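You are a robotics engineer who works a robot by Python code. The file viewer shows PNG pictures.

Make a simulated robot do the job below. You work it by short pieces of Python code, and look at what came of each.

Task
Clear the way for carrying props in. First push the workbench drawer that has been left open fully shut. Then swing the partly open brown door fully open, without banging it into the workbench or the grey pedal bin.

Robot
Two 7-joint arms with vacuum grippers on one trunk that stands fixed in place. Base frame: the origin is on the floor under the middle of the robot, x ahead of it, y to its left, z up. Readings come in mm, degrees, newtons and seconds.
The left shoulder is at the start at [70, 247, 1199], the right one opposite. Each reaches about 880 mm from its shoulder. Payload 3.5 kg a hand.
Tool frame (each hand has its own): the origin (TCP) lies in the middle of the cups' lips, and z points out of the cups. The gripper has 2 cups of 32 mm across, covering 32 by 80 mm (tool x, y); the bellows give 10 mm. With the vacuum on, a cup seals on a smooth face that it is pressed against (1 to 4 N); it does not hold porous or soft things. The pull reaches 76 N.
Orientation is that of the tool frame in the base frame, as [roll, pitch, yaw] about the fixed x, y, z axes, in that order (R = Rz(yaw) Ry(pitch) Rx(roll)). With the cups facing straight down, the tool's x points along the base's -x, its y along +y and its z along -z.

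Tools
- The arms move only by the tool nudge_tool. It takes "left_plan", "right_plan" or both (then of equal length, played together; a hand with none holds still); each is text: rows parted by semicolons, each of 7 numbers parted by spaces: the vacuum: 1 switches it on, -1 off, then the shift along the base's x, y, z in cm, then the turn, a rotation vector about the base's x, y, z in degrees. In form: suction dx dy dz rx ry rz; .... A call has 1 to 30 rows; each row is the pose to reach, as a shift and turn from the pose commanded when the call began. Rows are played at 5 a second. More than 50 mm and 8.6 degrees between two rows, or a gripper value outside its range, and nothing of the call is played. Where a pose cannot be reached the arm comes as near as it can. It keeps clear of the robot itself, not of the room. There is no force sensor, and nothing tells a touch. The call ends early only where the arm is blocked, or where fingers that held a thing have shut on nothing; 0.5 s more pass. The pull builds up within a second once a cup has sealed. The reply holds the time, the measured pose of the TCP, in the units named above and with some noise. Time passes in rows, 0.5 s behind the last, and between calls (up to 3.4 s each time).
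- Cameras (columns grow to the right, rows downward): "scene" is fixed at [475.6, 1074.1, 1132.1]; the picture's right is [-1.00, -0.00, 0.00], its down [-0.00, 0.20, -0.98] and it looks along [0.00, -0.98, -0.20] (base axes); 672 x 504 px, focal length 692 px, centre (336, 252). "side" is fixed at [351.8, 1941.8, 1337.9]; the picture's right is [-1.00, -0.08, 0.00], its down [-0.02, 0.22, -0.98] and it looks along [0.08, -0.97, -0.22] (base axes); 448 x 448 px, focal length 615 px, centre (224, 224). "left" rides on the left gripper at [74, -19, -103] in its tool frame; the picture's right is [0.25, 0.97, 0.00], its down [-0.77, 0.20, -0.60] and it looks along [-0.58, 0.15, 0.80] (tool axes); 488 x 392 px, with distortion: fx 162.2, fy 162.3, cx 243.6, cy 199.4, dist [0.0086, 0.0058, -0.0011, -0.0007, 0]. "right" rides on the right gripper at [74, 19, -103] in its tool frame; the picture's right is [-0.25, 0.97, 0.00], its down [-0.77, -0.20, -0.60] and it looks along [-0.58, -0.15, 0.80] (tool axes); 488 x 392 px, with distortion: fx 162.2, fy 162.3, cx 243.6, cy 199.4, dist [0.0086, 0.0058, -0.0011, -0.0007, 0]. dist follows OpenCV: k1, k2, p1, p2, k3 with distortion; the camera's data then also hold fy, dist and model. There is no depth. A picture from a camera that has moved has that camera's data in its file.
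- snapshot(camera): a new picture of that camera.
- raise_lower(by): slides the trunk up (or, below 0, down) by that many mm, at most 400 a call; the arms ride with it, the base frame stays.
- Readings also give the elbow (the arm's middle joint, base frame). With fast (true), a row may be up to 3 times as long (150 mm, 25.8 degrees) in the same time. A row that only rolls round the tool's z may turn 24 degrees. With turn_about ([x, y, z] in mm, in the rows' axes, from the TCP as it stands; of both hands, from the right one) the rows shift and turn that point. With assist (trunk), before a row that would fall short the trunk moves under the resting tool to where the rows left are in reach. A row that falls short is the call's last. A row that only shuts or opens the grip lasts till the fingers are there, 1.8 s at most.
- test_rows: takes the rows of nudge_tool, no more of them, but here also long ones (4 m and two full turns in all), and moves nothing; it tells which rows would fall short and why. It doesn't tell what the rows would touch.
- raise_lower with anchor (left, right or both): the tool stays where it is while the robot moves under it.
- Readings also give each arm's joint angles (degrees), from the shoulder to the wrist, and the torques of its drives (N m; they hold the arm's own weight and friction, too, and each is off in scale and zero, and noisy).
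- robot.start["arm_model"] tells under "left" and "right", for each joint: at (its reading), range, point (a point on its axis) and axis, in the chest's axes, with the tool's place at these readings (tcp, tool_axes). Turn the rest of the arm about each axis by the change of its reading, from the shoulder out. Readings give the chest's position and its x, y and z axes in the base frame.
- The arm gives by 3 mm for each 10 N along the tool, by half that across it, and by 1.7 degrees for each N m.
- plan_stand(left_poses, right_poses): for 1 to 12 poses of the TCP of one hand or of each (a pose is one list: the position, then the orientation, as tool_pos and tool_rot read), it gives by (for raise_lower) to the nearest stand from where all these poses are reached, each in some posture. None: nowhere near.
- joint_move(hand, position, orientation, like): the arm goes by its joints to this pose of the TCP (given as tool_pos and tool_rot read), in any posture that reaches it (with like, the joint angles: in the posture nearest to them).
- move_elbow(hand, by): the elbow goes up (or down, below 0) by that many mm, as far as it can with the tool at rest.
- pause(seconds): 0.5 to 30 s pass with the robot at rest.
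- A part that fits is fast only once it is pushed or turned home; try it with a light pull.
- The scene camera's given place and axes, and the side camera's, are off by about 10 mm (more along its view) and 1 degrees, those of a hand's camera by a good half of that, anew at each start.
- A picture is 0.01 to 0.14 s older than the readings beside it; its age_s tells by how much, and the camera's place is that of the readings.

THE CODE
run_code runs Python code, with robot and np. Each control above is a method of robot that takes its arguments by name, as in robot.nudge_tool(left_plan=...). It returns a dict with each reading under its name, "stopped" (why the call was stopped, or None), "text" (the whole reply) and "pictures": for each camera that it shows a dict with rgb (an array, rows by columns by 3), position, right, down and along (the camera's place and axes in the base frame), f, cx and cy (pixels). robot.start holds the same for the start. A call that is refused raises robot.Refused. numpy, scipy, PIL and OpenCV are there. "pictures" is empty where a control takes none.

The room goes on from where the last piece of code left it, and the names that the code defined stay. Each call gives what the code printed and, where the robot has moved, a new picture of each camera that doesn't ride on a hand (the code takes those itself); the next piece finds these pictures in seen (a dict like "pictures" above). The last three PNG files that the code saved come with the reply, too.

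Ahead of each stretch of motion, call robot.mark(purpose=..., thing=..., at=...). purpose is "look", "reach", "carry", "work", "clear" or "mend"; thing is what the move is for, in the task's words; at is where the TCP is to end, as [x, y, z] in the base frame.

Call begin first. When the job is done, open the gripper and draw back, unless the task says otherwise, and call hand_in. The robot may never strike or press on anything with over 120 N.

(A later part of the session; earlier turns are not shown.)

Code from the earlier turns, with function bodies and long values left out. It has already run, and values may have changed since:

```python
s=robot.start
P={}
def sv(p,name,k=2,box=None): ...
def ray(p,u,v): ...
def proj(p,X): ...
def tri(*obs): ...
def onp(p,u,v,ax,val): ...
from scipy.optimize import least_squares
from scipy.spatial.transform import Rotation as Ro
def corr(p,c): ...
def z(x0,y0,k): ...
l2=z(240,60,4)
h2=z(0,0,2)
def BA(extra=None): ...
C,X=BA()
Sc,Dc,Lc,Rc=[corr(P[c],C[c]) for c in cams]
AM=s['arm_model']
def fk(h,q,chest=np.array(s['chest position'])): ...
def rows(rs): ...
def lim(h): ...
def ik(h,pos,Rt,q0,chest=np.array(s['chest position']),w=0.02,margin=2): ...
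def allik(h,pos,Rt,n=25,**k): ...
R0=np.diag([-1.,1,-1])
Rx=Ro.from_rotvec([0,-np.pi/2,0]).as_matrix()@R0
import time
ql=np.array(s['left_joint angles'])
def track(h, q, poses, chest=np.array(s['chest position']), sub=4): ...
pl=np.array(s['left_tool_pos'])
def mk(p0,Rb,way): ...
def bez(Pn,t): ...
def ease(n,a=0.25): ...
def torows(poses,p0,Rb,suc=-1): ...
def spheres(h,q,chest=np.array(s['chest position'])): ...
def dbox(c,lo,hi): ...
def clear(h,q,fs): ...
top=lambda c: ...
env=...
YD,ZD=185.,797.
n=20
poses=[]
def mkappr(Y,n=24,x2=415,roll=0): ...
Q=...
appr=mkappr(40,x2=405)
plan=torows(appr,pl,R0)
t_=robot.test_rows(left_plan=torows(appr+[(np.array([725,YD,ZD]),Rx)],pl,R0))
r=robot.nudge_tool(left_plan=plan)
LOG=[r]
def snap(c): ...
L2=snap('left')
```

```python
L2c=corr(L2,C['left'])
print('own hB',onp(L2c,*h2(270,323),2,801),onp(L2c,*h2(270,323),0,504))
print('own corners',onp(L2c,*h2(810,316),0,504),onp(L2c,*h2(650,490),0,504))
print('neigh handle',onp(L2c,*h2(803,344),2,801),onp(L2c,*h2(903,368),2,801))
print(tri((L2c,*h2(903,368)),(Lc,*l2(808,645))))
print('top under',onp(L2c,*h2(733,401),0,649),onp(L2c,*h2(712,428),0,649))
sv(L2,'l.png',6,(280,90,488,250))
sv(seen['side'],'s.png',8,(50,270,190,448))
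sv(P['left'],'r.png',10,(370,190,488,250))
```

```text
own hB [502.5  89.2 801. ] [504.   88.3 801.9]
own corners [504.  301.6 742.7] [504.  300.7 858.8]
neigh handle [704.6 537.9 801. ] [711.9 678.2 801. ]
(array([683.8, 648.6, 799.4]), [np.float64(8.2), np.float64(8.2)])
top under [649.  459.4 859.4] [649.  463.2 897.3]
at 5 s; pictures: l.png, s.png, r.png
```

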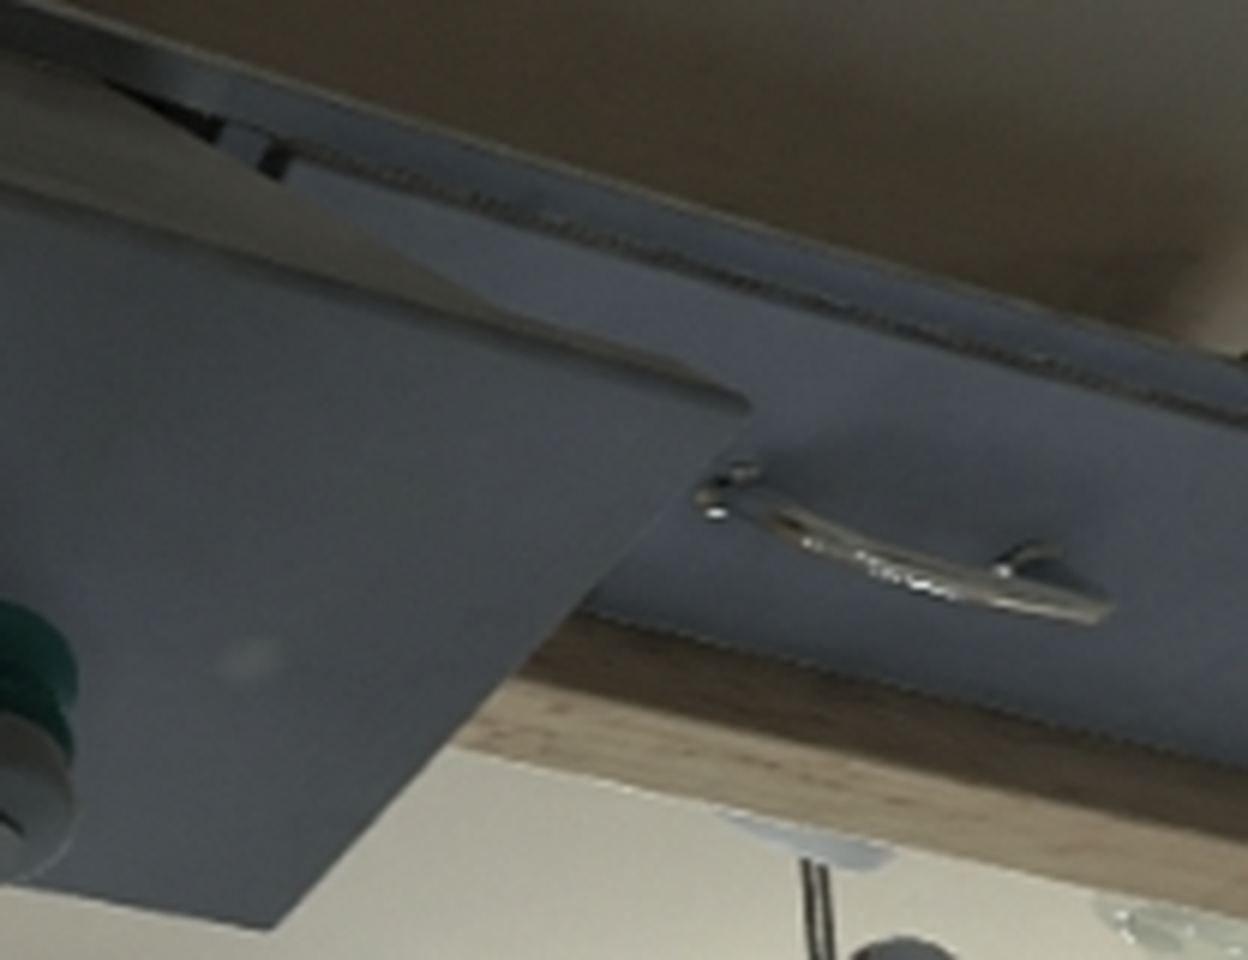

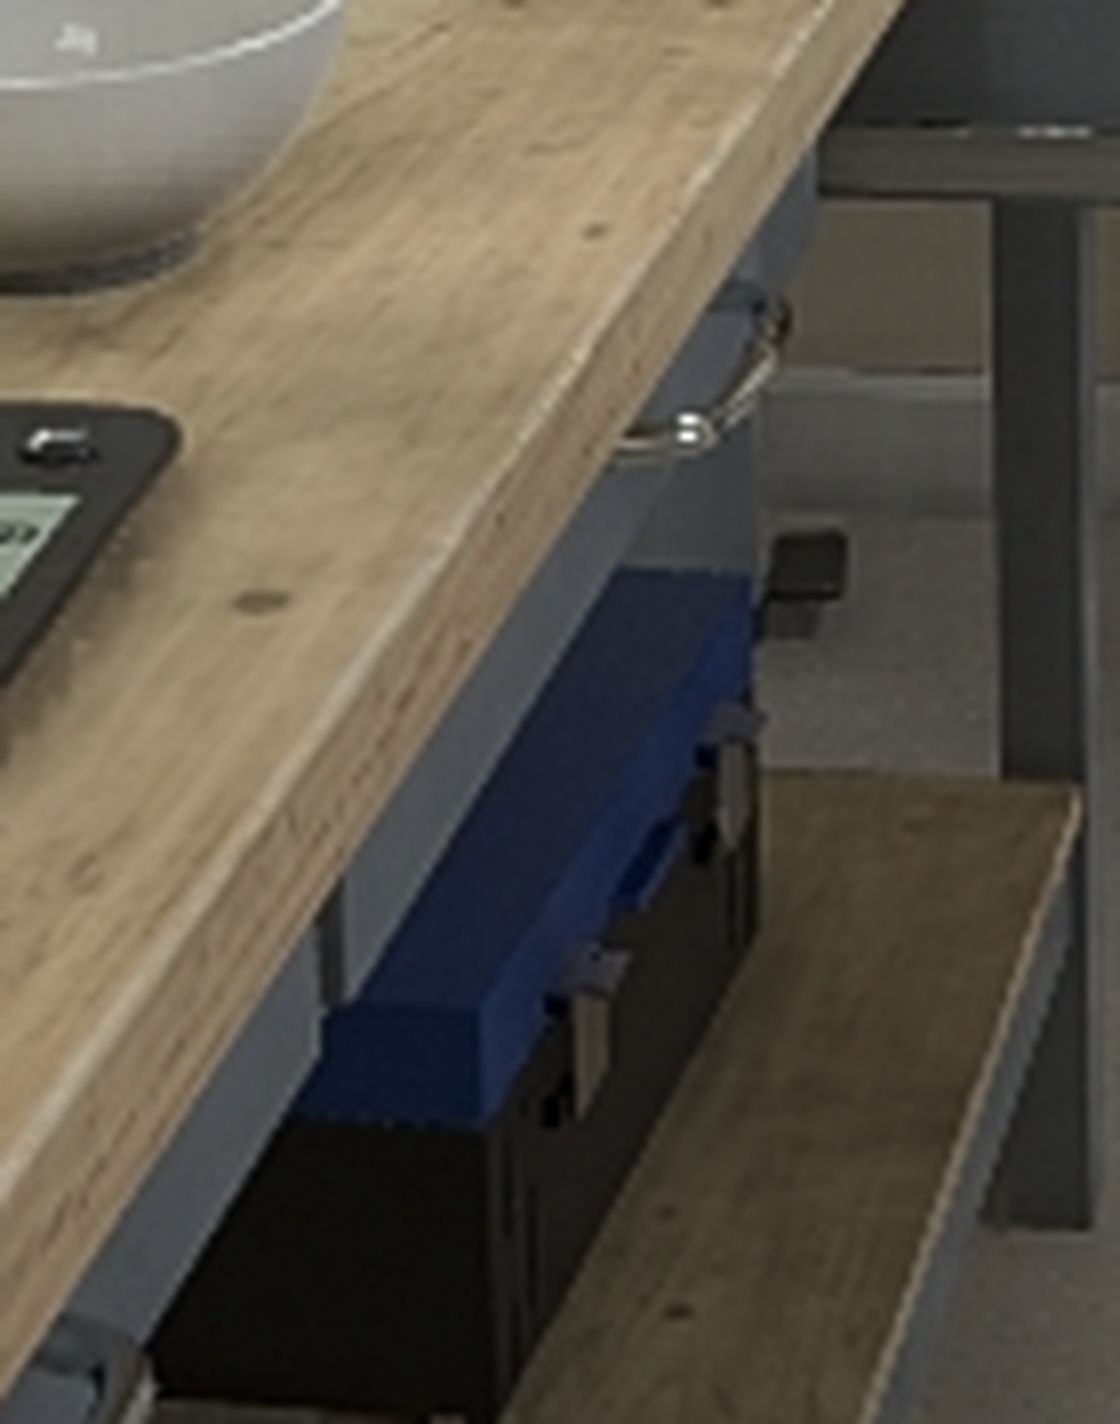

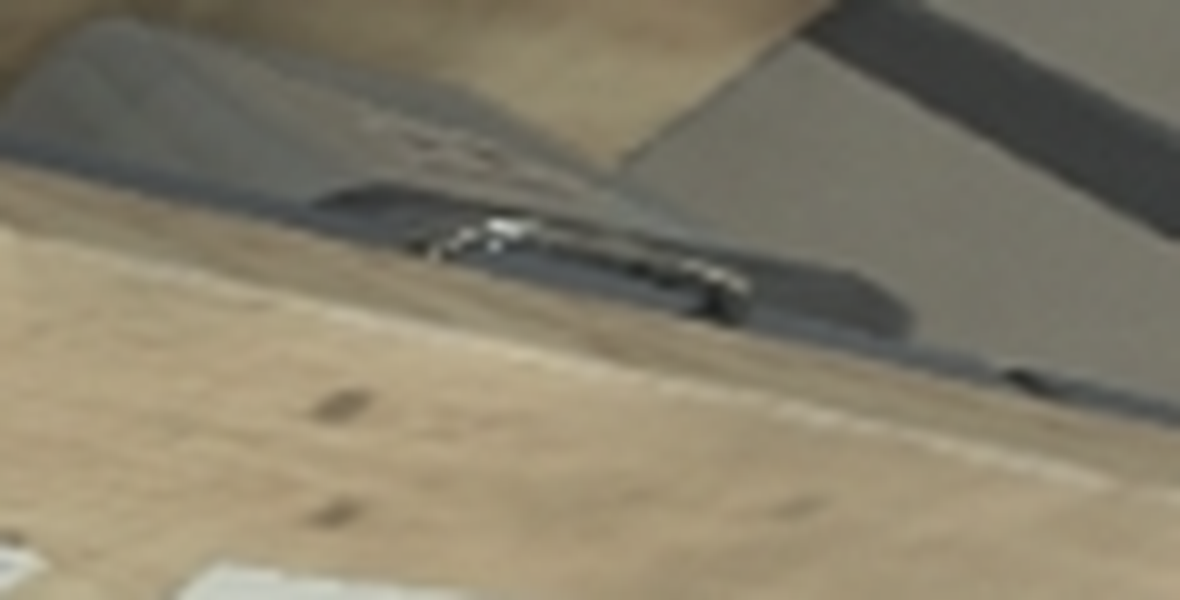

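```python
lc=np.array([482,YD,ZD])
v=np.r_[[3,6,7,8],np.full(14,12.),[10,8,7,5,4,3,2]];xs=np.cumsum(v)/v.sum()*(716-482)
robot.mark(purpose='work',thing='workbench drawer',at=[716,YD,ZD])
r=robot.nudge_tool(left_plan=rows([[-1,x/10,0,0,0,0,0] for x in xs]));print(r['text']);LOG.append(r)
lc=np.array([716,YD,ZD])
L3=snap('left');sv(L3,'l.png');R3=snap('right');sv(R3,'r.png',5,(270,80,488,320))
```

```text
time: 10.5
left_tool_pos: [713.6, 182.6, 796.1]
left_tool_rot: [128.9, 89.9, 128.9]
left_joint angles: [36.9, 19.6, 103.1, 59.9, -50.1, 17.4, -128.1]
left_joint torques: [24.71, 3.06, 8.65, 1.95, -1.23, -0.26, -0.03]
left_elbow: [281.6, 338.6, 926.3]
right_tool_pos: [347.2, -531.5, 1134.4]
right_tool_rot: [179.9, 0.1, 180.0]
right_joint angles: [151.1, 0.7, -65.2, 115.4, -37.4, -44.4, -34.1]
right_joint torques: [10.41, -6.4, -3.62, -4.65, 0.01, -0.07, -0.07]
right_elbow: [255.3, -280.5, 1503.4]
left joints allow a turn about the tool's z of: [240.0, -330.0]
trunk travel left (down, up): [-695.0, 145.0]
chest position: [-0.9, -0.1, 1198.5]
chest axes: [[1.0, -0.0001, 0.0006], [0.0001, 1.0, 0.0005], [-0.0006, -0.0005, 1.0]]
at 10 s; pictures: scene, side, l.png, r.png
```

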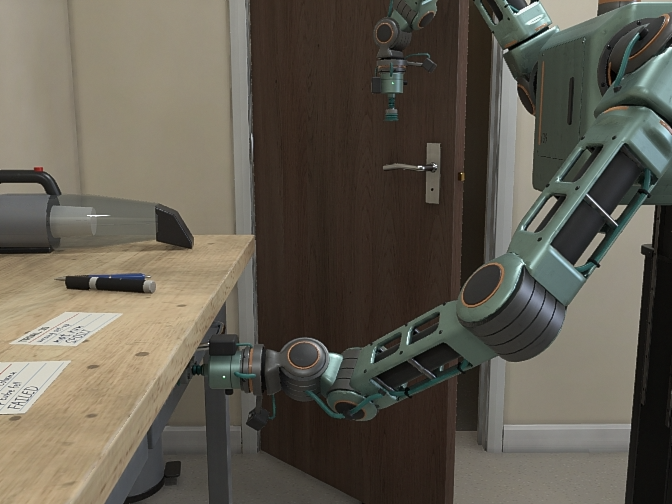

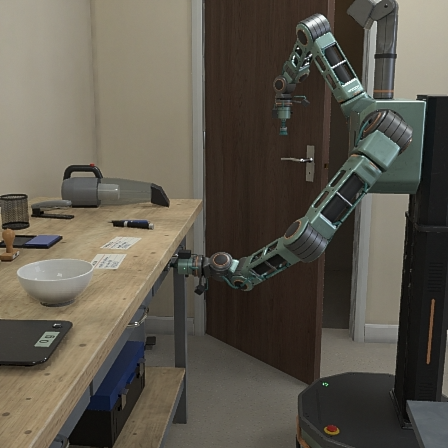

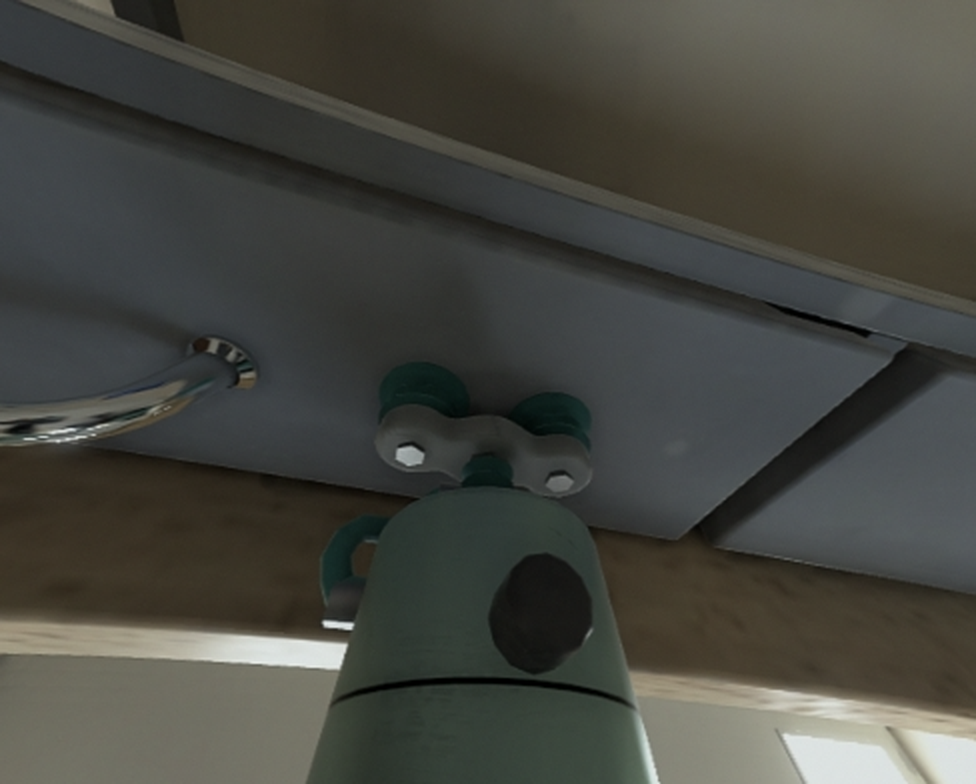

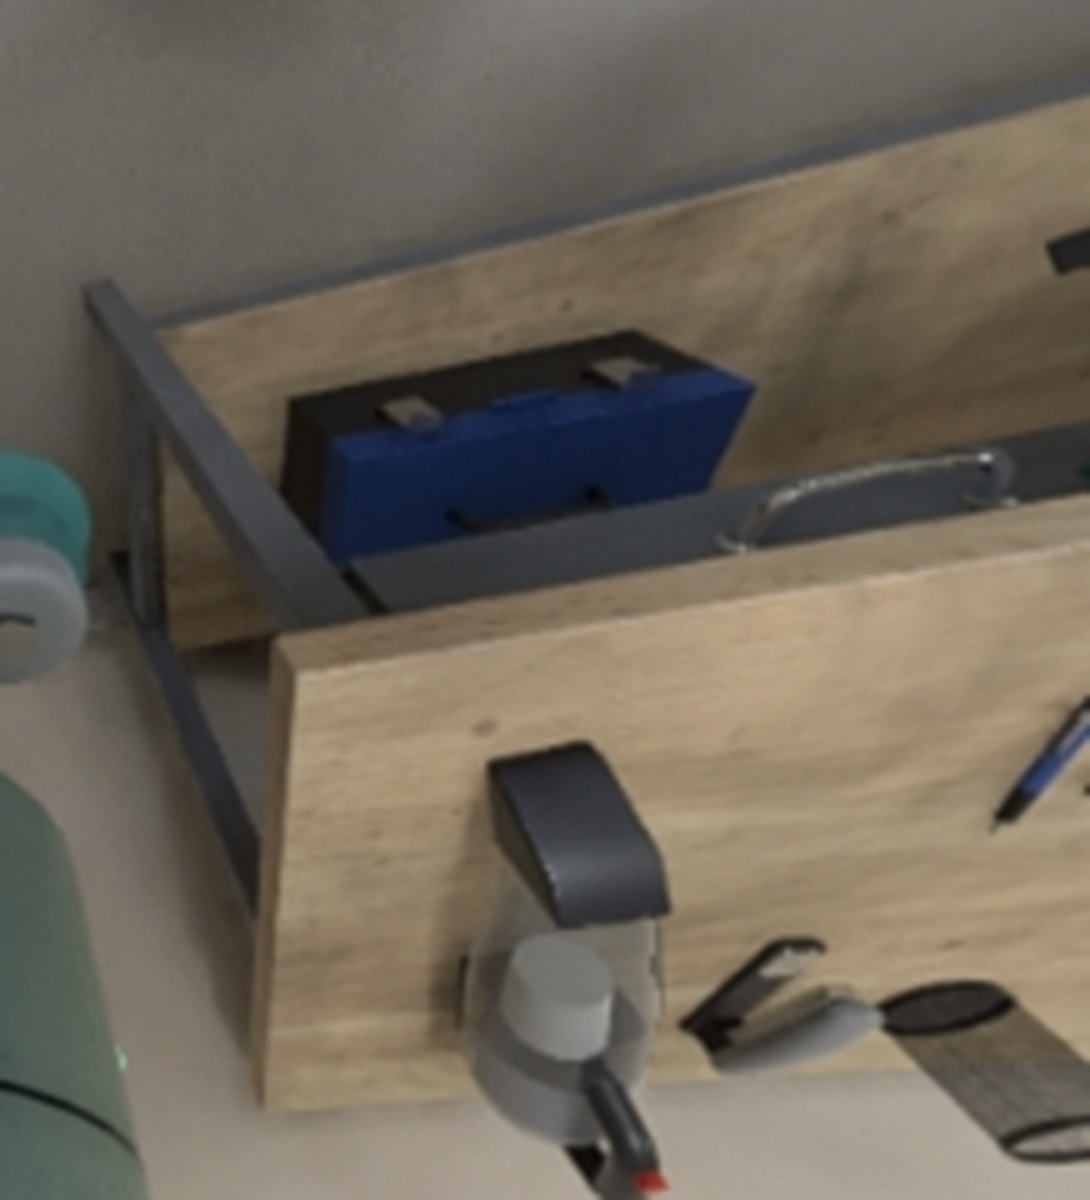

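```python
L3c=corr(L3,C['left'])
im=L3['rgb'].astype(float);g=np.clip(255*(im/160)**0.7,0,255)
sv({'rgb':g},'l.png',6,(288,120,488,320))
for uv in [(100,450),(420,497),(600,528),(680,540),(716,547),(850,571),(974,594)]: print('top',onp(L3c,*h2(*uv),2,858.5))
for uv in [(893,356),(947,371)]: print('bot',onp(L3c,*h2(*uv),1,301.5),onp(L3c,*h2(*uv),0,704))
print(onp(L3c,*h2(680,540),1,301))
```

```text
top [703.1  33.6 858.5]
top [704.8 163.  858.5]
top [704.  256.6 858.5]
top [704.9 303.6 858.5]
top [704.3 325.4 858.5]
top [704.  411.9 858.5]
top [704.1 496.2 858.5]
bot [705.  301.5 742.5] [704.  300.  742.3]
bot [692.4 301.5 740.3] [704.  321.  742.7]
[703.1 301.  856. ]
at 10 s; pictures: l.png
```

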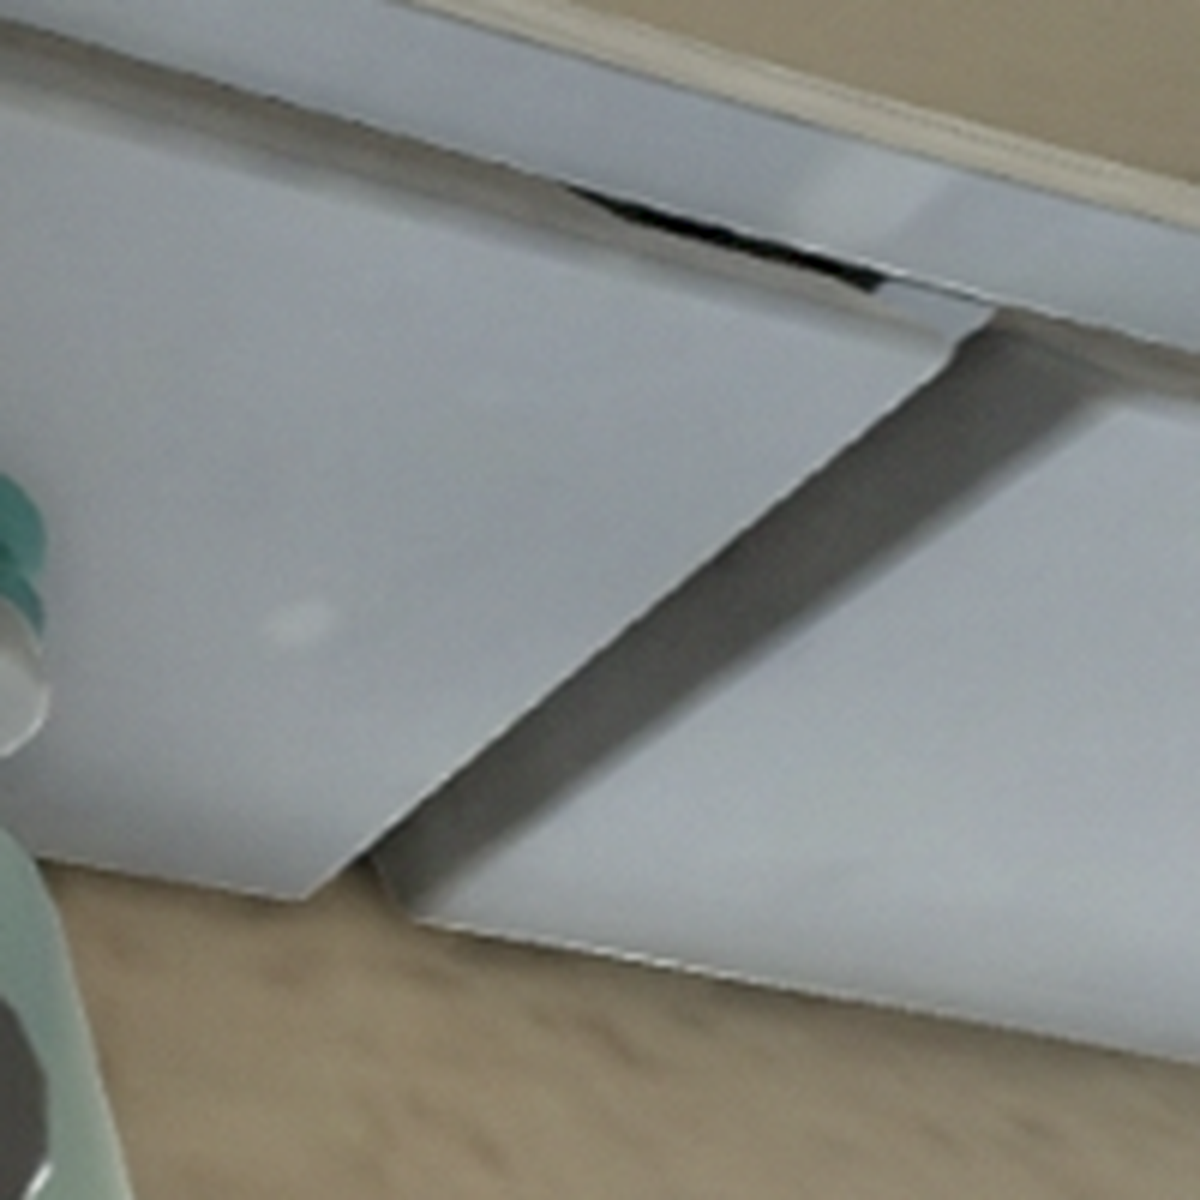

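```python
robot.mark(purpose='clear',thing='workbench drawer',at=[556,YD,ZD])
r=robot.nudge_tool(left_plan=rows([[-1,-16*t,0,0,0,0,0] for t in ease(7,.35)]));print(r['text']);LOG.append(r)
lc=np.array([556,YD,ZD])
H=np.array([738.,-1150,0]);TH0=44.5;W=776;TK=40
def un(th):
    a=np.radians(th);return np.array([-np.cos(a),np.sin(a),0]),np.array([np.sin(a),np.cos(a),0])
def dpose(th,rr,zz,off=0,roll=0):
    u,n=un(th)
    Rm=np.array([u,np.cross(n,u),n]).T@Ro.from_euler('z',roll,degrees=True).as_matrix()
    return H+rr*u-(TK+off)*n+[0,0,zz],Rm
for th,off in ((TH0,25),(75,0),(100,0)):
    print(th)
    for q in allik('right',*dpose(th,725,1200,off),n=24): print('  ',q.round(0),fk('right',q)[2][3].round(0))
```

```text
time: 12.3
left_tool_pos: [555.9, 184.7, 797.7]
left_tool_rot: [126.5, 89.8, 126.6]
left_joint angles: [23.3, 30.9, 97.3, 90.8, -70.4, 20.2, -147.8]
left_joint torques: [13.97, 3.75, 6.22, 3.71, -0.78, -0.8, 0.01]
left_elbow: [199.7, 403.0, 903.6]
right_tool_pos: [349.5, -530.6, 1134.6]
right_tool_rot: [179.9, 0.1, 180.0]
right_joint angles: [151.1, 0.8, -65.2, 115.4, -37.3, -44.3, -34.1]
right_joint torques: [10.39, -7.28, -3.66, -4.5, 0.04, -0.02, -0.08]
right_elbow: [255.3, -280.5, 1503.4]
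left joints allow a turn about the tool's z of: [30.0, -340.0]
trunk travel left (down, up): [-695.0, 145.0]
chest position: [0.0, 0.6, 1199.2]
chest axes: [[1.0, 0.0, -0.0001], [0.0, 1.0, 0.0001], [0.0001, -0.0001, 1.0]]
44.5
   [  58.  124.  100.   68.   61. -113.  -72.] [ -73. -561. 1295.]
   [  58.  124.  100.   68.   61. -113.  -72.] [ -73. -561. 1295.]
   [  65.  125.  100.   69.   58. -109.  -64.] [ -87. -558. 1280.]
   [ 86. 130.  93.  77.  16. -99. -15.] [-133. -541. 1214.]
   [ 88. 130.  92.  77.   7. -98.  -7.] [-135. -540. 1206.]
   [ 89. 130.  91.  77.   4. -98.  -4.] [-135. -540. 1203.]
   [ 95. 129.  86.  76. -23. -99.  22.] [-130. -543. 1178.]
   [  98.  129.   84.   75.  -31. -100.   30.] [-125. -545. 1168.]
   [ 107.  126.   81.   72.  -50. -104.   52.] [-104. -553. 1139.]
   [ 110.  125.   80.   71.  -53. -106.   57.] [ -98. -555. 1132.]
   [ 112.  125.   80.   70.  -55. -107.   60.] [ -93. -557. 1126.]
75
   [ -64.   73. -108.  126.    9.    6.   -2.] [   8. -597. 1158.]
   [ 30. 113. 129. 126. -26.   7.   6.] [  28. -584. 1312.]
   [ 35. 112. 127. 126. -23.   7.   5.] [  23. -587. 1299.]
   [ 39. 111. 124. 126. -21.   6.   5.] [  19. -589. 1290.]
   [ 44. 110. 122. 126. -18.   6.   4.] [  16. -591. 1280.]
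   [ 66. 107. 107. 126.  -8.   6.   2.] [   8. -597. 1237.]
   [ 74. 106. 102. 126.  -5.   6.   1.] [   6. -598. 1224.]
   [ 80. 106.  97. 126.  -3.   6.   1.] [   6. -599. 1214.]
   [ 97. 106.  85. 126.   2.   6.  -0.] [   5. -599. 1189.]
   [ 99. 106.  84. 126.   3.   6.  -1.] [   6. -599. 1186.]
   [119. 107.  70. 126.  11.   6.  -2.] [   9. -597. 1153.]
   [133. 109.  60. 126.  17.   6.  -3.] [  15. -593. 1126.]
   [150. 113.  51. 126.  26.   7.  -5.] [  28. -584. 1087.]
   [158. 116.  48. 126.  32.   7.  -7.] [  39. -577. 1065.]
   [160.  38. -48. 124. -78.  15.  15.] [ 181. -485. 1443.]
   [168.  44. -45. 124. -67.  12.  14.] [ 142. -510. 1431.]
100
   [ -64.  137. -137.   75.   -4.   35.   31.] [ 327. -476. 1299.]
   [  60.   -5. -145.   75.    7.   41. -118.] [ 392. -234. 1040.]
   [ 61.  40. 145.  75.   5.  35. -38.] [ 331. -463. 1081.]
   [ 61.  40. 145.  75.   5.  35. -38.] [ 331. -463. 1081.]
   [ 61.  40. 145.  75.   5.  35. -38.] [ 331. -463. 1082.]
   [  61.   -7. -141.   75.    6.   42. -123.] [ 395. -221. 1049.]
   [ 65.  44. 135.  75.   4.  35. -30.] [ 327. -478. 1104.]
   [ 69.  46. 127.  75.   3.  35. -24.] [ 325. -487. 1121.]
   [ 75.  49. 116.  75.   2.  34. -16.] [ 322. -496. 1145.]
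   [  78.  -19. -110.   75.    3.   43. -159.] [ 412. -156. 1136.]
   [ 83.  50. 102.  75.   1.  34.  -7.] [ 320. -502. 1174.]
   [  84.  -21. -100.   75.    1.   44. -170.] [ 414. -148. 1169.]
   [90. 51. 91. 75.  0. 34. -0.] [ 320. -504. 1198.]
   [100.  50.  73.  75.  -1.  34.  11.] [ 321. -501. 1235.]
   [104.  49.  66.  75.  -2.  34.  15.] [ 322. -497. 1250.]
   [115. -11. -47.  75.  -6.  42. 132.] [ 401. -199. 1331.]
   [116.  43.  43.  75.  -4.  35.  31.] [ 327. -476. 1299.]
   [118.  41.  38.  75.  -4.  35.  35.] [ 329. -468. 1310.]
   [124.  35.  24.  75.  -5.  36.  48.] [ 337. -439. 1342.]
   [126.  28.  12.  75.  -6.  36.  60.] [ 345. -408. 1363.]
   [127.  15.  -7.  75.  -7.  38.  82.] [ 363. -341. 1384.]
at 12 s; pictures: scene, side
```

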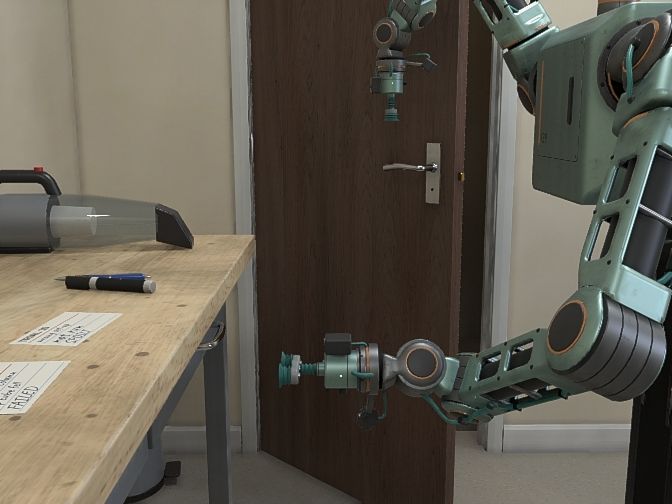

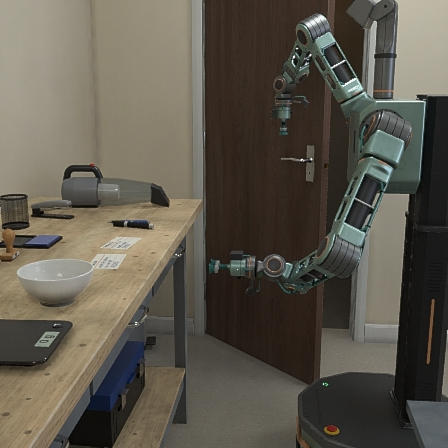

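```python
def doorenv(th):
    u,n=un(th)
    loc=lambda c:np.array([(c-H)@u,(c-H)@n,c[2]])
    return {'door':lambda c:dbox(loc(c),(0,-TK,0),(W,0,2050)),'lever':lambda c:dbox(loc(c),(580,-TK-65,1000),(725,65,1035)),'top':top}
pr=np.array([349,-531.5,1135.5]);qr=np.array(r['right_joint angles'])
# flat posture by joints
for rr,off in((725,40),(850,40)):
  for roll in (0,90,-90):
    q1,e=ik('right',*dpose(TH0,rr,1200,off,roll),np.array([105,126,81,80,-45,-100,45-roll]))
    print(rr,roll,q1.round(0),round(e,1))
    print('   ',[ (tuple(fk('right',qr+(q1-qr)*a)[0].round(0).astype(int).tolist()),clear('right',qr+(q1-qr)*a,doorenv(TH0))[0]) for a in np.linspace(0,1,9)])
# least lean in present family
lo,hi=lim('right')
for zz in (1140,1200,1300,860):
  for th in (44.5,50,55,60,65):
    p,Rm=dpose(th,735,zz);n=Rm[:,2]
    def f(q):
        a,B,_,_=fk('right',q);return np.r_[a-p,(B[:,2]-n)*20,B[:,1]@n*200,.01*(q-qr)]
    o=least_squares(f,qr,bounds=(lo+4,hi-4));B=fk('right',o.x)[1]
    print(zz,th,o.x.round(0),round(np.degrees(np.arccos(min(1,B[:,2]@n)))),B[:,2],B[:,0])
```

```text
725 0 [ 106.  126.   83.   70.  -41. -106.   45.] 0.0
    [((348, -531, 1136), 101), ((383, -461, 1043), 123), ((409, -389, 1003), 115), ((436, -346, 1010), 49), ((458, -355, 1046), -17), ((458, -418, 1091), -40), ((415, -520, 1130), -50), ((316, -626, 1164), -34), ((165, -699, 1200), 40)]
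725 90 [ 127.  124.   80.   71.  -82. -113. -170.] 41.6
    [((348, -531, 1136), 101), ((392, -447, 1065), 119), ((422, -369, 1055), 108), ((444, -330, 1092), 40), ((451, -345, 1148), -21), ((436, -409, 1197), -37), ((388, -501, 1225), -50), ((301, -599, 1227), -40), ((173, -677, 1211), 14)]
725 -90 [ 119.  124.   82.   66.  -54. -113.  -26.] 0.1
    [((348, -531, 1136), 101), ((388, -458, 1056), 122), ((420, -386, 1031), 112), ((448, -347, 1052), 46), ((466, -359, 1100), -17), ((459, -423, 1149), -40), ((411, -522, 1184), -50), ((313, -625, 1199), -34), ((165, -699, 1200), 40)]
850 0 [ 107.  145.   86.   90.  -50. -107.   58.] 0.0
    [((348, -531, 1136), 101), ((368, -444, 1033), 112), ((381, -359, 1000), 89), ((397, -314, 1022), 13), ((407, -329, 1069), -48), ((392, -397, 1115), -28), ((332, -491, 1147), -54), ((222, -574, 1171), -34), ((76, -611, 1200), 70)]
850 90 [ 123.  141.   89.   91.  -78. -113. -170.] 25.6
    [((348, -531, 1136), 101), ((377, -432, 1050), 114), ((395, -341, 1041), 88), ((408, -300, 1087), 13), ((406, -321, 1149), -45), ((378, -389, 1197), -34), ((316, -477, 1219), -50), ((217, -555, 1217), -34), ((86, -600, 1207), 45)]
850 -90 [ 118.  142.   89.   89.  -59. -113.  -13.] 0.1
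    [((348, -531, 1136), 101), ((374, -439, 1044), 114), ((392, -352, 1025), 88), ((408, -309, 1060), 13), ((413, -327, 1117), -46), ((392, -397, 1166), -32), ((329, -489, 1193), -50), ((220, -570, 1200), -34), ((76, -611, 1200), 52)]
1140 44.5 [ 166.   36. -105.   98.  -80.  -42.  -95.] 59 [ 0.51  0.21 -0.83] [-0.51 -0.7  -0.5 ]
1140 50 [ 166.   33. -100.  110.  -80.  -36.  -94.] 49 [ 0.64  0.26 -0.72] [-0.46 -0.62 -0.63]
1140 55 [166.  31. -94. 118. -80. -30. -93.] 39 [ 0.73  0.3  -0.61] [-0.4  -0.54 -0.74]
1140 60 [166.  33. -85. 123. -80. -22. -91.] 29 [ 0.82  0.34 -0.47] [-0.31 -0.42 -0.85]
1140 65 [166.  39. -73. 126. -80. -12. -87.] 16 [ 0.89  0.37 -0.27] [-0.19 -0.23 -0.95]
1200 44.5 [ 166.   27. -109.  101.  -80.  -40.  -96.] 65 [ 0.52  0.07 -0.85] [-0.53 -0.75 -0.39]
1200 50 [ 166.   22. -104.  112.  -80.  -34.  -95.] 55 [ 0.65  0.11 -0.75] [-0.48 -0.7  -0.52]
1200 55 [166.  19. -97. 120. -80. -28. -93.] 46 [ 0.74  0.15 -0.65] [-0.42 -0.65 -0.63]
1200 60 [166.  19. -89. 126. -80. -19. -91.] 36 [ 0.82  0.19 -0.53] [-0.34 -0.58 -0.74]
1200 65 [166.  22. -78. 129. -80. -10. -88.] 24 [ 0.89  0.25 -0.38] [-0.23 -0.47 -0.85]
1300 44.5 [ 166.   14. -114.  103.  -80.  -33.  -96.] 76 [ 0.57 -0.21 -0.79] [-0.58 -0.79 -0.2 ]
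1300 50 [ 166.    8. -109.  114.  -80.  -28.  -95.] 66 [ 0.69 -0.18 -0.7 ] [-0.53 -0.79 -0.32]
1300 55 [ 166.    3. -103.  122.  -80.  -21.  -94.] 56 [ 0.78 -0.13 -0.61] [-0.46 -0.78 -0.42]
1300 60 [166.   1. -95. 127. -80. -13. -92.] 45 [ 0.86 -0.08 -0.51] [-0.37 -0.78 -0.51]
1300 65 [166.   1. -85. 129. -80.  -4. -89.] 34 [ 0.92  0.   -0.4 ] [-0.26 -0.76 -0.6 ]
860 44.5 [166.  82. -94.  69. -80. -41. -93.] 40 [ 0.58  0.51 -0.63] [-0.4  -0.5  -0.77]
860 50 [166.  84. -87.  78. -80. -38. -92.] 27 [ 0.69  0.55 -0.46] [-0.33 -0.33 -0.89]
860 55 [166.  89. -79.  82. -80. -36. -89.] 16 [ 0.79  0.56 -0.27] [-0.23 -0.14 -0.96]
860 60 [155. 100. -54.  83. -79. -35. -34.] 0 [ 0.87  0.5  -0.  ] [-0.42  0.73 -0.53]
860 65 [ 40.  80.  57.  89. -80. -19. -52.] 1 [ 0.9   0.43 -0.01] [-0.31  0.63 -0.71]
at 12 s; pictures: none, as the robot has not moved
```

```python
from scipy.optimize import minimize
E0=doorenv(TH0)
def clr(q,th=TH0):
    u,n=un(th);sp=spheres('right',q);c=np.array([x[1] for x in sp]);rr=np.array([x[2] for x in sp])
    l=np.c_[(c-H)@u,(c-H)@n,c[:,2]]
    def db(lo,hi): return np.linalg.norm(np.maximum(0,np.maximum(np.array(lo)-l,l-np.array(hi))),axis=1)-rr
    return min(db((0,-TK,0),(W,0,2050)).min(),db((580,-TK-65,1000),(725,65,1035)).min())
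via,Rv=dpose(TH0,850,1190,50)
def cost(q1,show=False):
    A=np.linspace(0,1,9);F=[fk('right',qr+(q1-qr)*a) for a in A]
    ps=np.array([f[0] for f in F]);cl=np.array([clr(qr+(q1-qr)*a) for a in A])
    Ln=np.linalg.norm(np.diff(ps,axis=0),axis=1).sum()+np.linalg.norm(ps[-1]-via)
    Rs=[f[1] for f in F]+[Rv];rot=sum(np.degrees(Ro.from_matrix(a@b.T).magnitude()) for a,b in zip(Rs,Rs[1:]))
    sink=min(ps[0,2],ps[-1,2])-ps[:,2].min()
    if show:
        print(q1.round(0),'len',round(Ln),'rot',round(rot),'sink',round(sink))
        for f,c in zip(F,cl): print('  ',f[0].round(0),f[1][:,2],f[1][:,0],f[2][5].round(0),f[2][3].round(0),round(c))
    return Ln+2*rot+.3*(np.maximum(0,70-cl)**2).sum()+.3*max(0,sink-15)**2
for b1,b3 in (((75,110),(70,105)),((90,130),(45,105))):
    o=minimize(cost,[100,80,80,130,50,-30,0],bounds=[b1,(40,125),b3,(90,134),(-76,76),(-100,100),(-150,150)],method='L-BFGS-B',options={'maxiter':60})
    cost(o.x,True)
```

```text
[ 85.  55.  70.  90.  76. -22. -53.] len 1037 rot 143 sink 20
   [ 348. -531. 1136.] [ 0. -0. -1.] [-1.  0. -0.] [ 348. -531. 1326.] [ 255. -279. 1505.] 101
   [ 382. -512. 1040.] [-0.15  0.02 -0.99] [-0.98 -0.09  0.15] [ 410. -517. 1228.] [ 299. -316. 1466.] 109
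   [ 401. -476.  953.] [-0.25  0.04 -0.97] [-0.95 -0.18  0.24] [ 449. -485. 1136.] [ 333. -350. 1420.] 132
   [ 410. -430.  881.] [-0.31  0.07 -0.95] [-0.93 -0.24  0.29] [ 470. -443. 1061.] [ 355. -382. 1370.] 162
   [ 415. -382.  832.] [-0.34  0.11 -0.93] [-0.91 -0.27  0.31] [ 481. -403. 1009.] [ 365. -412. 1320.] 195
   [ 419. -346.  803.] [-0.36  0.15 -0.92] [-0.92 -0.25  0.31] [ 487. -374.  979.] [ 363. -441. 1272.] 173
   [ 424. -328.  794.] [-0.36  0.19 -0.91] [-0.93 -0.2   0.32] [ 492. -364.  968.] [ 350. -469. 1229.] 144
   [ 425. -336.  798.] [-0.36  0.22 -0.9 ] [-0.93 -0.1   0.35] [ 494. -378.  970.] [ 328. -496. 1194.] 109
   [ 418. -367.  814.] [-0.38  0.25 -0.89] [-0.92  0.01  0.39] [ 489. -414.  983.] [ 298. -522. 1167.] 69
[110.  53.  45.  90.  76. -27. -56.] len 840 rot 134 sink 18
   [ 348. -531. 1136.] [ 0. -0. -1.] [-1.  0. -0.] [ 348. -531. 1326.] [ 255. -279. 1505.] 101
   [ 375. -529. 1065.] [-0.11  0.   -0.99] [-0.99 -0.05  0.11] [ 397. -529. 1254.] [ 283. -316. 1479.] 97
   [ 398. -515. 1000.] [-0.19 -0.   -0.98] [-0.98 -0.11  0.19] [ 434. -515. 1187.] [ 306. -351. 1449.] 118
   [ 416. -493.  947.] [-0.24 -0.   -0.97] [-0.96 -0.14  0.23] [ 461. -493. 1131.] [ 322. -383. 1416.] 131
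   [ 431. -468.  907.] [-0.26  0.   -0.97] [-0.95 -0.16  0.26] [ 480. -468. 1090.] [ 330. -414. 1381.] 152
   [ 442. -446.  883.] [-0.28  0.01 -0.96] [-0.95 -0.14  0.27] [ 494. -449. 1065.] [ 332. -443. 1347.] 150
   [ 448. -433.  873.] [-0.29  0.03 -0.96] [-0.95 -0.1   0.29] [ 503. -439. 1055.] [ 326. -470. 1314.] 127
   [ 448. -432.  877.] [-0.31  0.06 -0.95] [-0.95 -0.03  0.31] [ 507. -442. 1058.] [ 314. -496. 1284.] 100
   [ 439. -444.  892.] [-0.34  0.09 -0.94] [-0.94  0.06  0.34] [ 503. -461. 1070.] [ 295. -520. 1257.] 69
at 12 s; pictures: none, as the robot has not moved
```

```python
_M={}
for h in AM:
    m=AM[h];A=np.array(m['axis']);A/=np.linalg.norm(A,axis=1)[:,None]
    K=np.array([[[0,-a[2],a[1]],[a[2],0,-a[0]],[-a[1],a[0],0]] for a in A])
    _M[h]=(np.array(m['point']),A,K,K@K,np.array(m['at']),np.array(m['tcp']),np.array(m['tool_axes']).T)
I3=np.eye(3);CH=np.array([0.,0,1199])
def fk(h,q,chest=CH):
    Pp,A,K,K2,at,tcp,ta=_M[h];d=np.radians(q-at)
    Rs=I3+np.sin(d)[:,None,None]*K+(1-np.cos(d))[:,None,None]*K2
    Rm=I3;t=np.zeros(3);pts=np.empty((7,3));axs=np.empty((7,3))
    for i in range(7):
        pts[i]=Rm@Pp[i]+t;axs[i]=Rm@A[i];Rm=Rm@Rs[i];t=pts[i]-Rm@Pp[i]
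    return Rm@tcp+t+chest,Rm@ta,pts+chest,axs
RC,ZC=728.,1200.
pre,Rpre=dpose(TH0,RC,ZC,28)
w0=pr+[0,0,190];w1=pre-190*Rpre[:,2]
def mkpath(x,n=28):
    a,b,c=x[0:3],x[3:6],x[6:9];te=x[9];ex=x[10:13]
    rv=Ro.from_matrix(Rpre@R0.T).as_rotvec();po=[]
    for t in ease(n,.15):
        k=min(1,t/te);k=1-(1-k)**1.5
        Rm=(Ro.from_rotvec(np.radians(ex)*np.sin(np.pi*t))*Ro.from_rotvec(rv*k)).as_matrix()@R0
        po.append((bez([w0,a,b,c,w1],t)+190*Rm[:,2],Rm))
    return po
def evalp(x,show=False):
    po=mkpath(x);Q=track('right',qr,po,chest=CH,sub=3)
    err=[np.linalg.norm(fk('right',q)[0]-p)+3*np.degrees(Ro.from_matrix(fk('right',q)[1]@Rm.T).magnitude()) for q,(p,Rm) in zip(Q,po)]
    cl=[clr(q) for q in Q];ps=np.array([pr]+[p for p,_ in po]);Ln=np.linalg.norm(np.diff(ps,axis=0),axis=1).sum()
    dq=np.abs(np.diff(Q,axis=0)).max()
    if show:
        for q,(p,Rm),e,c in zip(Q,po,err,cl): print(p.round(0),Rm[:,2],q.round(0),fk('right',q)[2][3].round(0),round(e,1),round(c))
    return max(err),min(cl),Ln,dq,Q[-1]
rng=np.random.default_rng(1);res=[];t0=time.time()
while time.time()-t0<50:
    x=np.r_[rng.uniform([200,-520,1100],[450,-250,1400]),rng.uniform([0,-600,1050],[350,-300,1350]),rng.uniform([-200,-780,1150],[-50,-600,1250]),rng.uniform(.4,1),rng.uniform(-25,25,3)]
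    res.append((x,evalp(x)))
ok=[a for a in res if a[1][4][2]>40 and a[1][0]<15];print(len(res),len(ok))
for x,e in sorted(ok,key=lambda a:a[1][2])[:20]: print(x.round(1),np.round(e[:4],0),e[4].round(0))
```

```text
1461 0
at 12 s; pictures: none, as the robot has not moved
```

```python
g=[a for a in res if a[1][4][2]>40];print(len(g))
for x,e in sorted(g,key=lambda a:a[1][0])[:10]: print(x.round(1),np.round(e[:4],0),e[4].round(0))
if g: evalp(sorted(g,key=lambda a:a[1][0])[0][0],True)
print();evalp(np.array([400,-300,1200,250,-350,1150,-150,-700,1200,.5,0,0,0]),True)
```

```text
499
[ 225.6 -344.  1161.8   66.4 -562.4 1337.  -196.2 -678.9 1164.3    0.7   -9.7   -1.8   14.5] [281. -19. 735. 236.] [  56.  124.  100.   68.   62. -115.  -75.]
[ 430.5 -287.4 1156.1  233.9 -549.8 1109.9 -162.  -665.6 1151.3    0.9   -7.   -20.2   17.7] [324.  10. 808. 238.] [  56.  124.  100.   68.   62. -115.  -75.]
[ 296.1 -334.8 1382.8  195.3 -598.  1144.7 -119.1 -637.3 1208.5    0.5    5.4   18.9    1. ] [326. -13. 670. 226.] [  62.  124.  100.   69.   59. -111.  -68.]
[ 401.6 -295.6 1153.3  219.4 -541.  1123.  -125.9 -686.  1197.9    0.7  -14.3   13.9  -11.1] [326.   3. 657. 203.] [  56.  124.  100.   68.   62. -115.  -74.]
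[ 392.3 -251.8 1171.   224.4 -444.8 1164.7 -123.7 -699.7 1217.9    1.    -5.6  -24.8   16.9] [327.  18. 836. 192.] [ 107.  127.   81.   72.  -48. -104.   51.]
[ 421.1 -388.2 1168.2   89.4 -537.4 1216.9  -78.9 -680.5 1153.3    0.4  -22.3   -3.3    4.5] [328.  -4. 710. 196.] [  58.  124.  100.   69.   61. -113.  -72.]
[ 241.6 -445.2 1265.1  195.1 -450.3 1177.3 -113.6 -606.  1195.8    0.9  -22.2   -5.7    3. ] [336.  -2. 552. 232.] [  62.  124.  100.   69.   59. -111.  -68.]
[ 364.7 -285.1 1321.8  276.1 -521.7 1219.8 -173.4 -642.6 1243.     0.7    0.9   11.9   19.7] [337. -24. 778. 182.] [ 124.  124.   80.   68.  -62. -115.   75.]
[ 350.8 -347.2 1229.7  310.4 -349.3 1330.  -133.1 -648.6 1193.1    0.6    7.6   22.3   15.2] [338. -19. 848. 132.] [  83.  129.   95.   76.   26. -100.  -25.]
[ 345.9 -275.3 1162.9  149.5 -388.6 1197.6 -195.9 -724.6 1188.8    0.7   -3.8    9.9    6.1] [344.  27. 826. 181.] [  56.  124.  100.   68.   62. -115.  -75.]
[ 348. -525. 1132.] [ 0.01  0.01 -1.  ] [151.   1. -65. 116. -38. -44. -34.] [ 253. -280. 1506.] 0.0 104
[ 344. -507. 1124.] [ 0.03  0.05 -1.  ] [152.   1. -64. 119. -38. -42. -33.] [ 248. -278. 1509.] 0.0 103
[ 338. -479. 1112.] [ 0.06  0.12 -0.99] [154.   1. -63. 124. -40. -40. -33.] [ 240. -279. 1513.] 0.0 102
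[ 329. -446. 1100.] [ 0.11  0.21 -0.97] [156.   2. -62. 130. -42. -38. -33.] [ 228. -284. 1519.] 0.0 100
[ 316. -413. 1094.] [ 0.16  0.32 -0.94] [159.   3. -62. 135. -44. -36. -34.] [ 213. -295. 1525.] 0.0 96
[ 301. -387. 1093.] [ 0.21  0.41 -0.89] [161.   6. -64. 140. -46. -37. -36.] [ 195. -310. 1529.] 0.0 91
[ 284. -369. 1097.] [ 0.25  0.5  -0.83] [165.   8. -67. 143. -47. -39. -38.] [ 174. -327. 1533.] 0.0 88
[ 265. -357. 1106.] [ 0.28  0.58 -0.77] [168.  11. -71. 144. -48. -42. -41.] [ 151. -344. 1535.] 15.4 80
[ 245. -351. 1116.] [ 0.31  0.65 -0.69] [170.  13. -77. 144. -50. -48. -43.] [ 136. -358. 1534.] 28.7 63
[ 224. -350. 1129.] [ 0.34  0.71 -0.62] [170.  15. -85. 144. -54. -54. -44.] [ 131. -369. 1531.] 32.1 52
[ 203. -354. 1142.] [ 0.37  0.75 -0.54] [170.  17. -93. 144. -60. -61. -44.] [ 126. -383. 1526.] 24.6 52
[ 182. -363. 1156.] [ 0.39  0.79 -0.47] [ 170.   21. -100.  144.  -67.  -68.  -42.] [ 120. -402. 1518.] 10.0 62
[ 160. -376. 1169.] [ 0.42  0.82 -0.39] [ 170.   25. -107.  141.  -77.  -74.  -36.] [ 115. -426. 1506.] 10.6 68
[ 140. -392. 1181.] [ 0.44  0.84 -0.32] [ 170.   30. -113.  137.  -84.  -78.  -25.] [ 109. -452. 1490.] 47.7 73
[ 121. -411. 1191.] [ 0.46  0.85 -0.25] [ 170.   32. -118.  132.  -84.  -83.   -7.] [ 105. -461. 1485.] 136.1 85
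[ 104. -432. 1198.] [ 0.49  0.85 -0.19] [ 170.   29. -120.  125.  -84.  -87.   24.] [ 107. -442. 1497.] 235.3 86
[  89. -455. 1204.] [ 0.51  0.85 -0.14] [ 170.   25. -113.  119.  -84.  -90.   48.] [ 112. -425. 1507.] 278.5 50
[  77. -479. 1205.] [ 0.53  0.84 -0.1 ] [ 170.   32. -110.  119.  -70.  -91.   15.] [ 109. -463. 1483.] 253.3 55
[  67. -504. 1201.] [ 0.55  0.83 -0.09] [ -66.  147.   45.  133.  -84. -115.  -92.] [ 324. -459. 1336.] 280.8 74
[  62. -529. 1197.] [ 0.57  0.82 -0.08] [ -50.  128.   80.  103.   19. -115. -167.] [ 217. -547. 1328.] 177.5 -19
[  63. -555. 1194.] [ 0.59  0.81 -0.07] [ -37.  127.   77.   96.   23. -115. -156.] [ 178. -551. 1355.] 197.8 -14
[  70. -581. 1191.] [ 0.61  0.79 -0.05] [ -14.  128.   76.   90.   31. -115. -139.] [ 112. -546. 1392.] 196.3 24
[  84. -608. 1190.] [ 0.63  0.77 -0.04] [  16.  132.   81.   86.   44. -115. -115.] [   5. -531. 1407.] 139.4 99
[ 105. -635. 1191.] [ 0.65  0.76 -0.03] [  40.  133.   89.   82.   55. -115.  -95.] [ -73. -530. 1367.] 63.9 44
[ 130. -658. 1193.] [ 0.68  0.74 -0.01] [  51.  130.   94.   77.   59. -115.  -83.] [ -89. -540. 1330.] 24.9 32
[ 151. -675. 1196.] [ 0.69  0.72 -0.01] [  55.  127.   97.   72.   61. -115.  -78.] [ -83. -551. 1312.] 8.5 30
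[ 166. -685. 1199.] [ 0.7   0.72 -0.  ] [  56.  125.   99.   69.   62. -115.  -76.] [ -74. -558. 1304.] 2.2 28
[ 171. -688. 1200.] [ 0.7   0.71 -0.  ] [  56.  124.  100.   68.   62. -115.  -75.] [ -70. -561. 1301.] 0.4 27

[ 352. -523. 1133.] [ 0.01  0.02 -1.  ] [152.   1. -64. 116. -38. -44. -33.] [ 252. -280. 1506.] 0.0 105
[ 360. -497. 1127.] [ 0.04  0.09 -1.  ] [153.   1. -61. 118. -39. -44. -29.] [ 244. -282. 1510.] 0.0 111
[ 372. -457. 1118.] [ 0.09  0.19 -0.98] [155.   2. -57. 121. -42. -42. -22.] [ 233. -287. 1516.] 0.0 118
[ 388. -407. 1111.] [ 0.16  0.32 -0.93] [158.   5. -52. 124. -45. -39. -15.] [ 221. -299. 1520.] 0.0 126
[ 403. -357. 1109.] [ 0.25  0.46 -0.85] [160.   8. -47. 128. -48. -33.  -8.] [ 212. -318. 1521.] 0.0 132
[ 413. -317. 1113.] [ 0.33  0.57 -0.75] [161.  12. -43. 132. -52. -27.  -4.] [ 205. -339. 1518.] 0.0 135
[ 418. -289. 1120.] [ 0.41  0.65 -0.64] [161.  16. -41. 135. -55. -21.  -2.] [ 200. -362. 1513.] 0.0 133
[ 418. -271. 1131.] [ 0.48  0.7  -0.52] [162.  20. -40. 139. -58. -16.  -2.] [ 193. -388. 1505.] 0.0 126
[ 412. -263. 1143.] [ 0.55  0.74 -0.4 ] [163.  25. -41. 142. -61. -14.  -4.] [ 182. -416. 1495.] 0.0 117
[ 401. -264. 1155.] [ 0.6   0.75 -0.29] [165.  30. -44. 144. -64. -13.  -7.] [ 167. -443. 1483.] 11.0 94
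[ 385. -273. 1167.] [ 0.64  0.75 -0.19] [169.  34. -50. 144. -66. -16.  -9.] [ 145. -468. 1471.] 37.3 74
[ 365. -288. 1177.] [ 0.67  0.74 -0.1 ] [170.  37. -59. 144. -71. -21. -11.] [ 133. -482. 1462.] 55.5 62
[ 341. -307. 1185.] [ 0.69  0.72 -0.04] [170.  37. -69. 144. -78. -28. -12.] [ 127. -486. 1460.] 62.9 55
[ 314. -330. 1189.] [ 0.7   0.71 -0.  ] [170.  38. -79. 144. -84. -37. -12.] [ 121. -490. 1457.] 59.6 52
[ 284. -355. 1187.] [ 0.7   0.71 -0.  ] [170.  39. -90. 144. -84. -45. -11.] [ 115. -496. 1453.] 70.9 45
[ 254. -383. 1186.] [ 0.7   0.71 -0.  ] [170.  41. -99. 144. -84. -53.  -7.] [ 109. -502. 1448.] 101.6 59
[ 225. -413. 1186.] [ 0.7   0.71 -0.  ] [ 170.   42. -109.  139.  -84.  -59.   -0.] [ 103. -506. 1445.] 164.6 59
[ 198. -445. 1187.] [ 0.7   0.71 -0.  ] [ 170.   41. -119.  131.  -84.  -65.   13.] [  99. -500. 1452.] 247.1 66
[ 174. -478. 1188.] [ 0.7   0.71 -0.  ] [ 170.   35. -124.  122.  -84.  -69.   31.] [ 101. -474. 1475.] 312.3 87
[ 154. -512. 1190.] [ 0.7   0.71 -0.  ] [ 170.   32. -122.  111.  -84.  -70.   45.] [ 104. -459. 1486.] 338.6 94
[ 138. -546. 1192.] [ 0.7   0.71 -0.  ] [ 170.   32. -116.  102.  -84.  -71.   57.] [ 106. -461. 1484.] 338.6 58
[ 129. -579. 1194.] [ 0.7   0.71 -0.  ] [ 170.   48. -123.   96.  -84.  -63.   43.] [  91. -531. 1417.] 392.1 49
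[ 126. -611. 1197.] [ 0.7   0.71 -0.  ] [ 170.   51. -124.   67.  -84. -104.   77.] [  88. -541. 1402.] 633.2 44
[ 132. -641. 1198.] [ 0.7   0.71 -0.  ] [  35.  147.  143.  132.   14. -108.    5.] [ -74. -457. 1451.] 546.2 68
[ 144. -663. 1199.] [ 0.7   0.71 -0.  ] [-42. 117.  34. 117.  84. 115. 172.] [ 151. -572. 1326.] 808.1 -22
[ 157. -678. 1200.] [ 0.7   0.71 -0.  ] [ 170.  -23.  100.   79.  -84. -107.  172.] [ 120.  -79. 1512.] 1171.6 354
[ 167. -686. 1200.] [ 0.7   0.71 -0.  ] [ 170.   64. -143.   82.  -84.  -86.  172.] [  70. -575. 1344.] 766.4 35
[ 171. -688. 1200.] [ 0.7   0.71 -0.  ] [ -66.   26.  147.  144.   84.  -44. -172.] [-219. -389. 1042.] 906.7 314
at 12 s; pictures: none, as the robot has not moved
```

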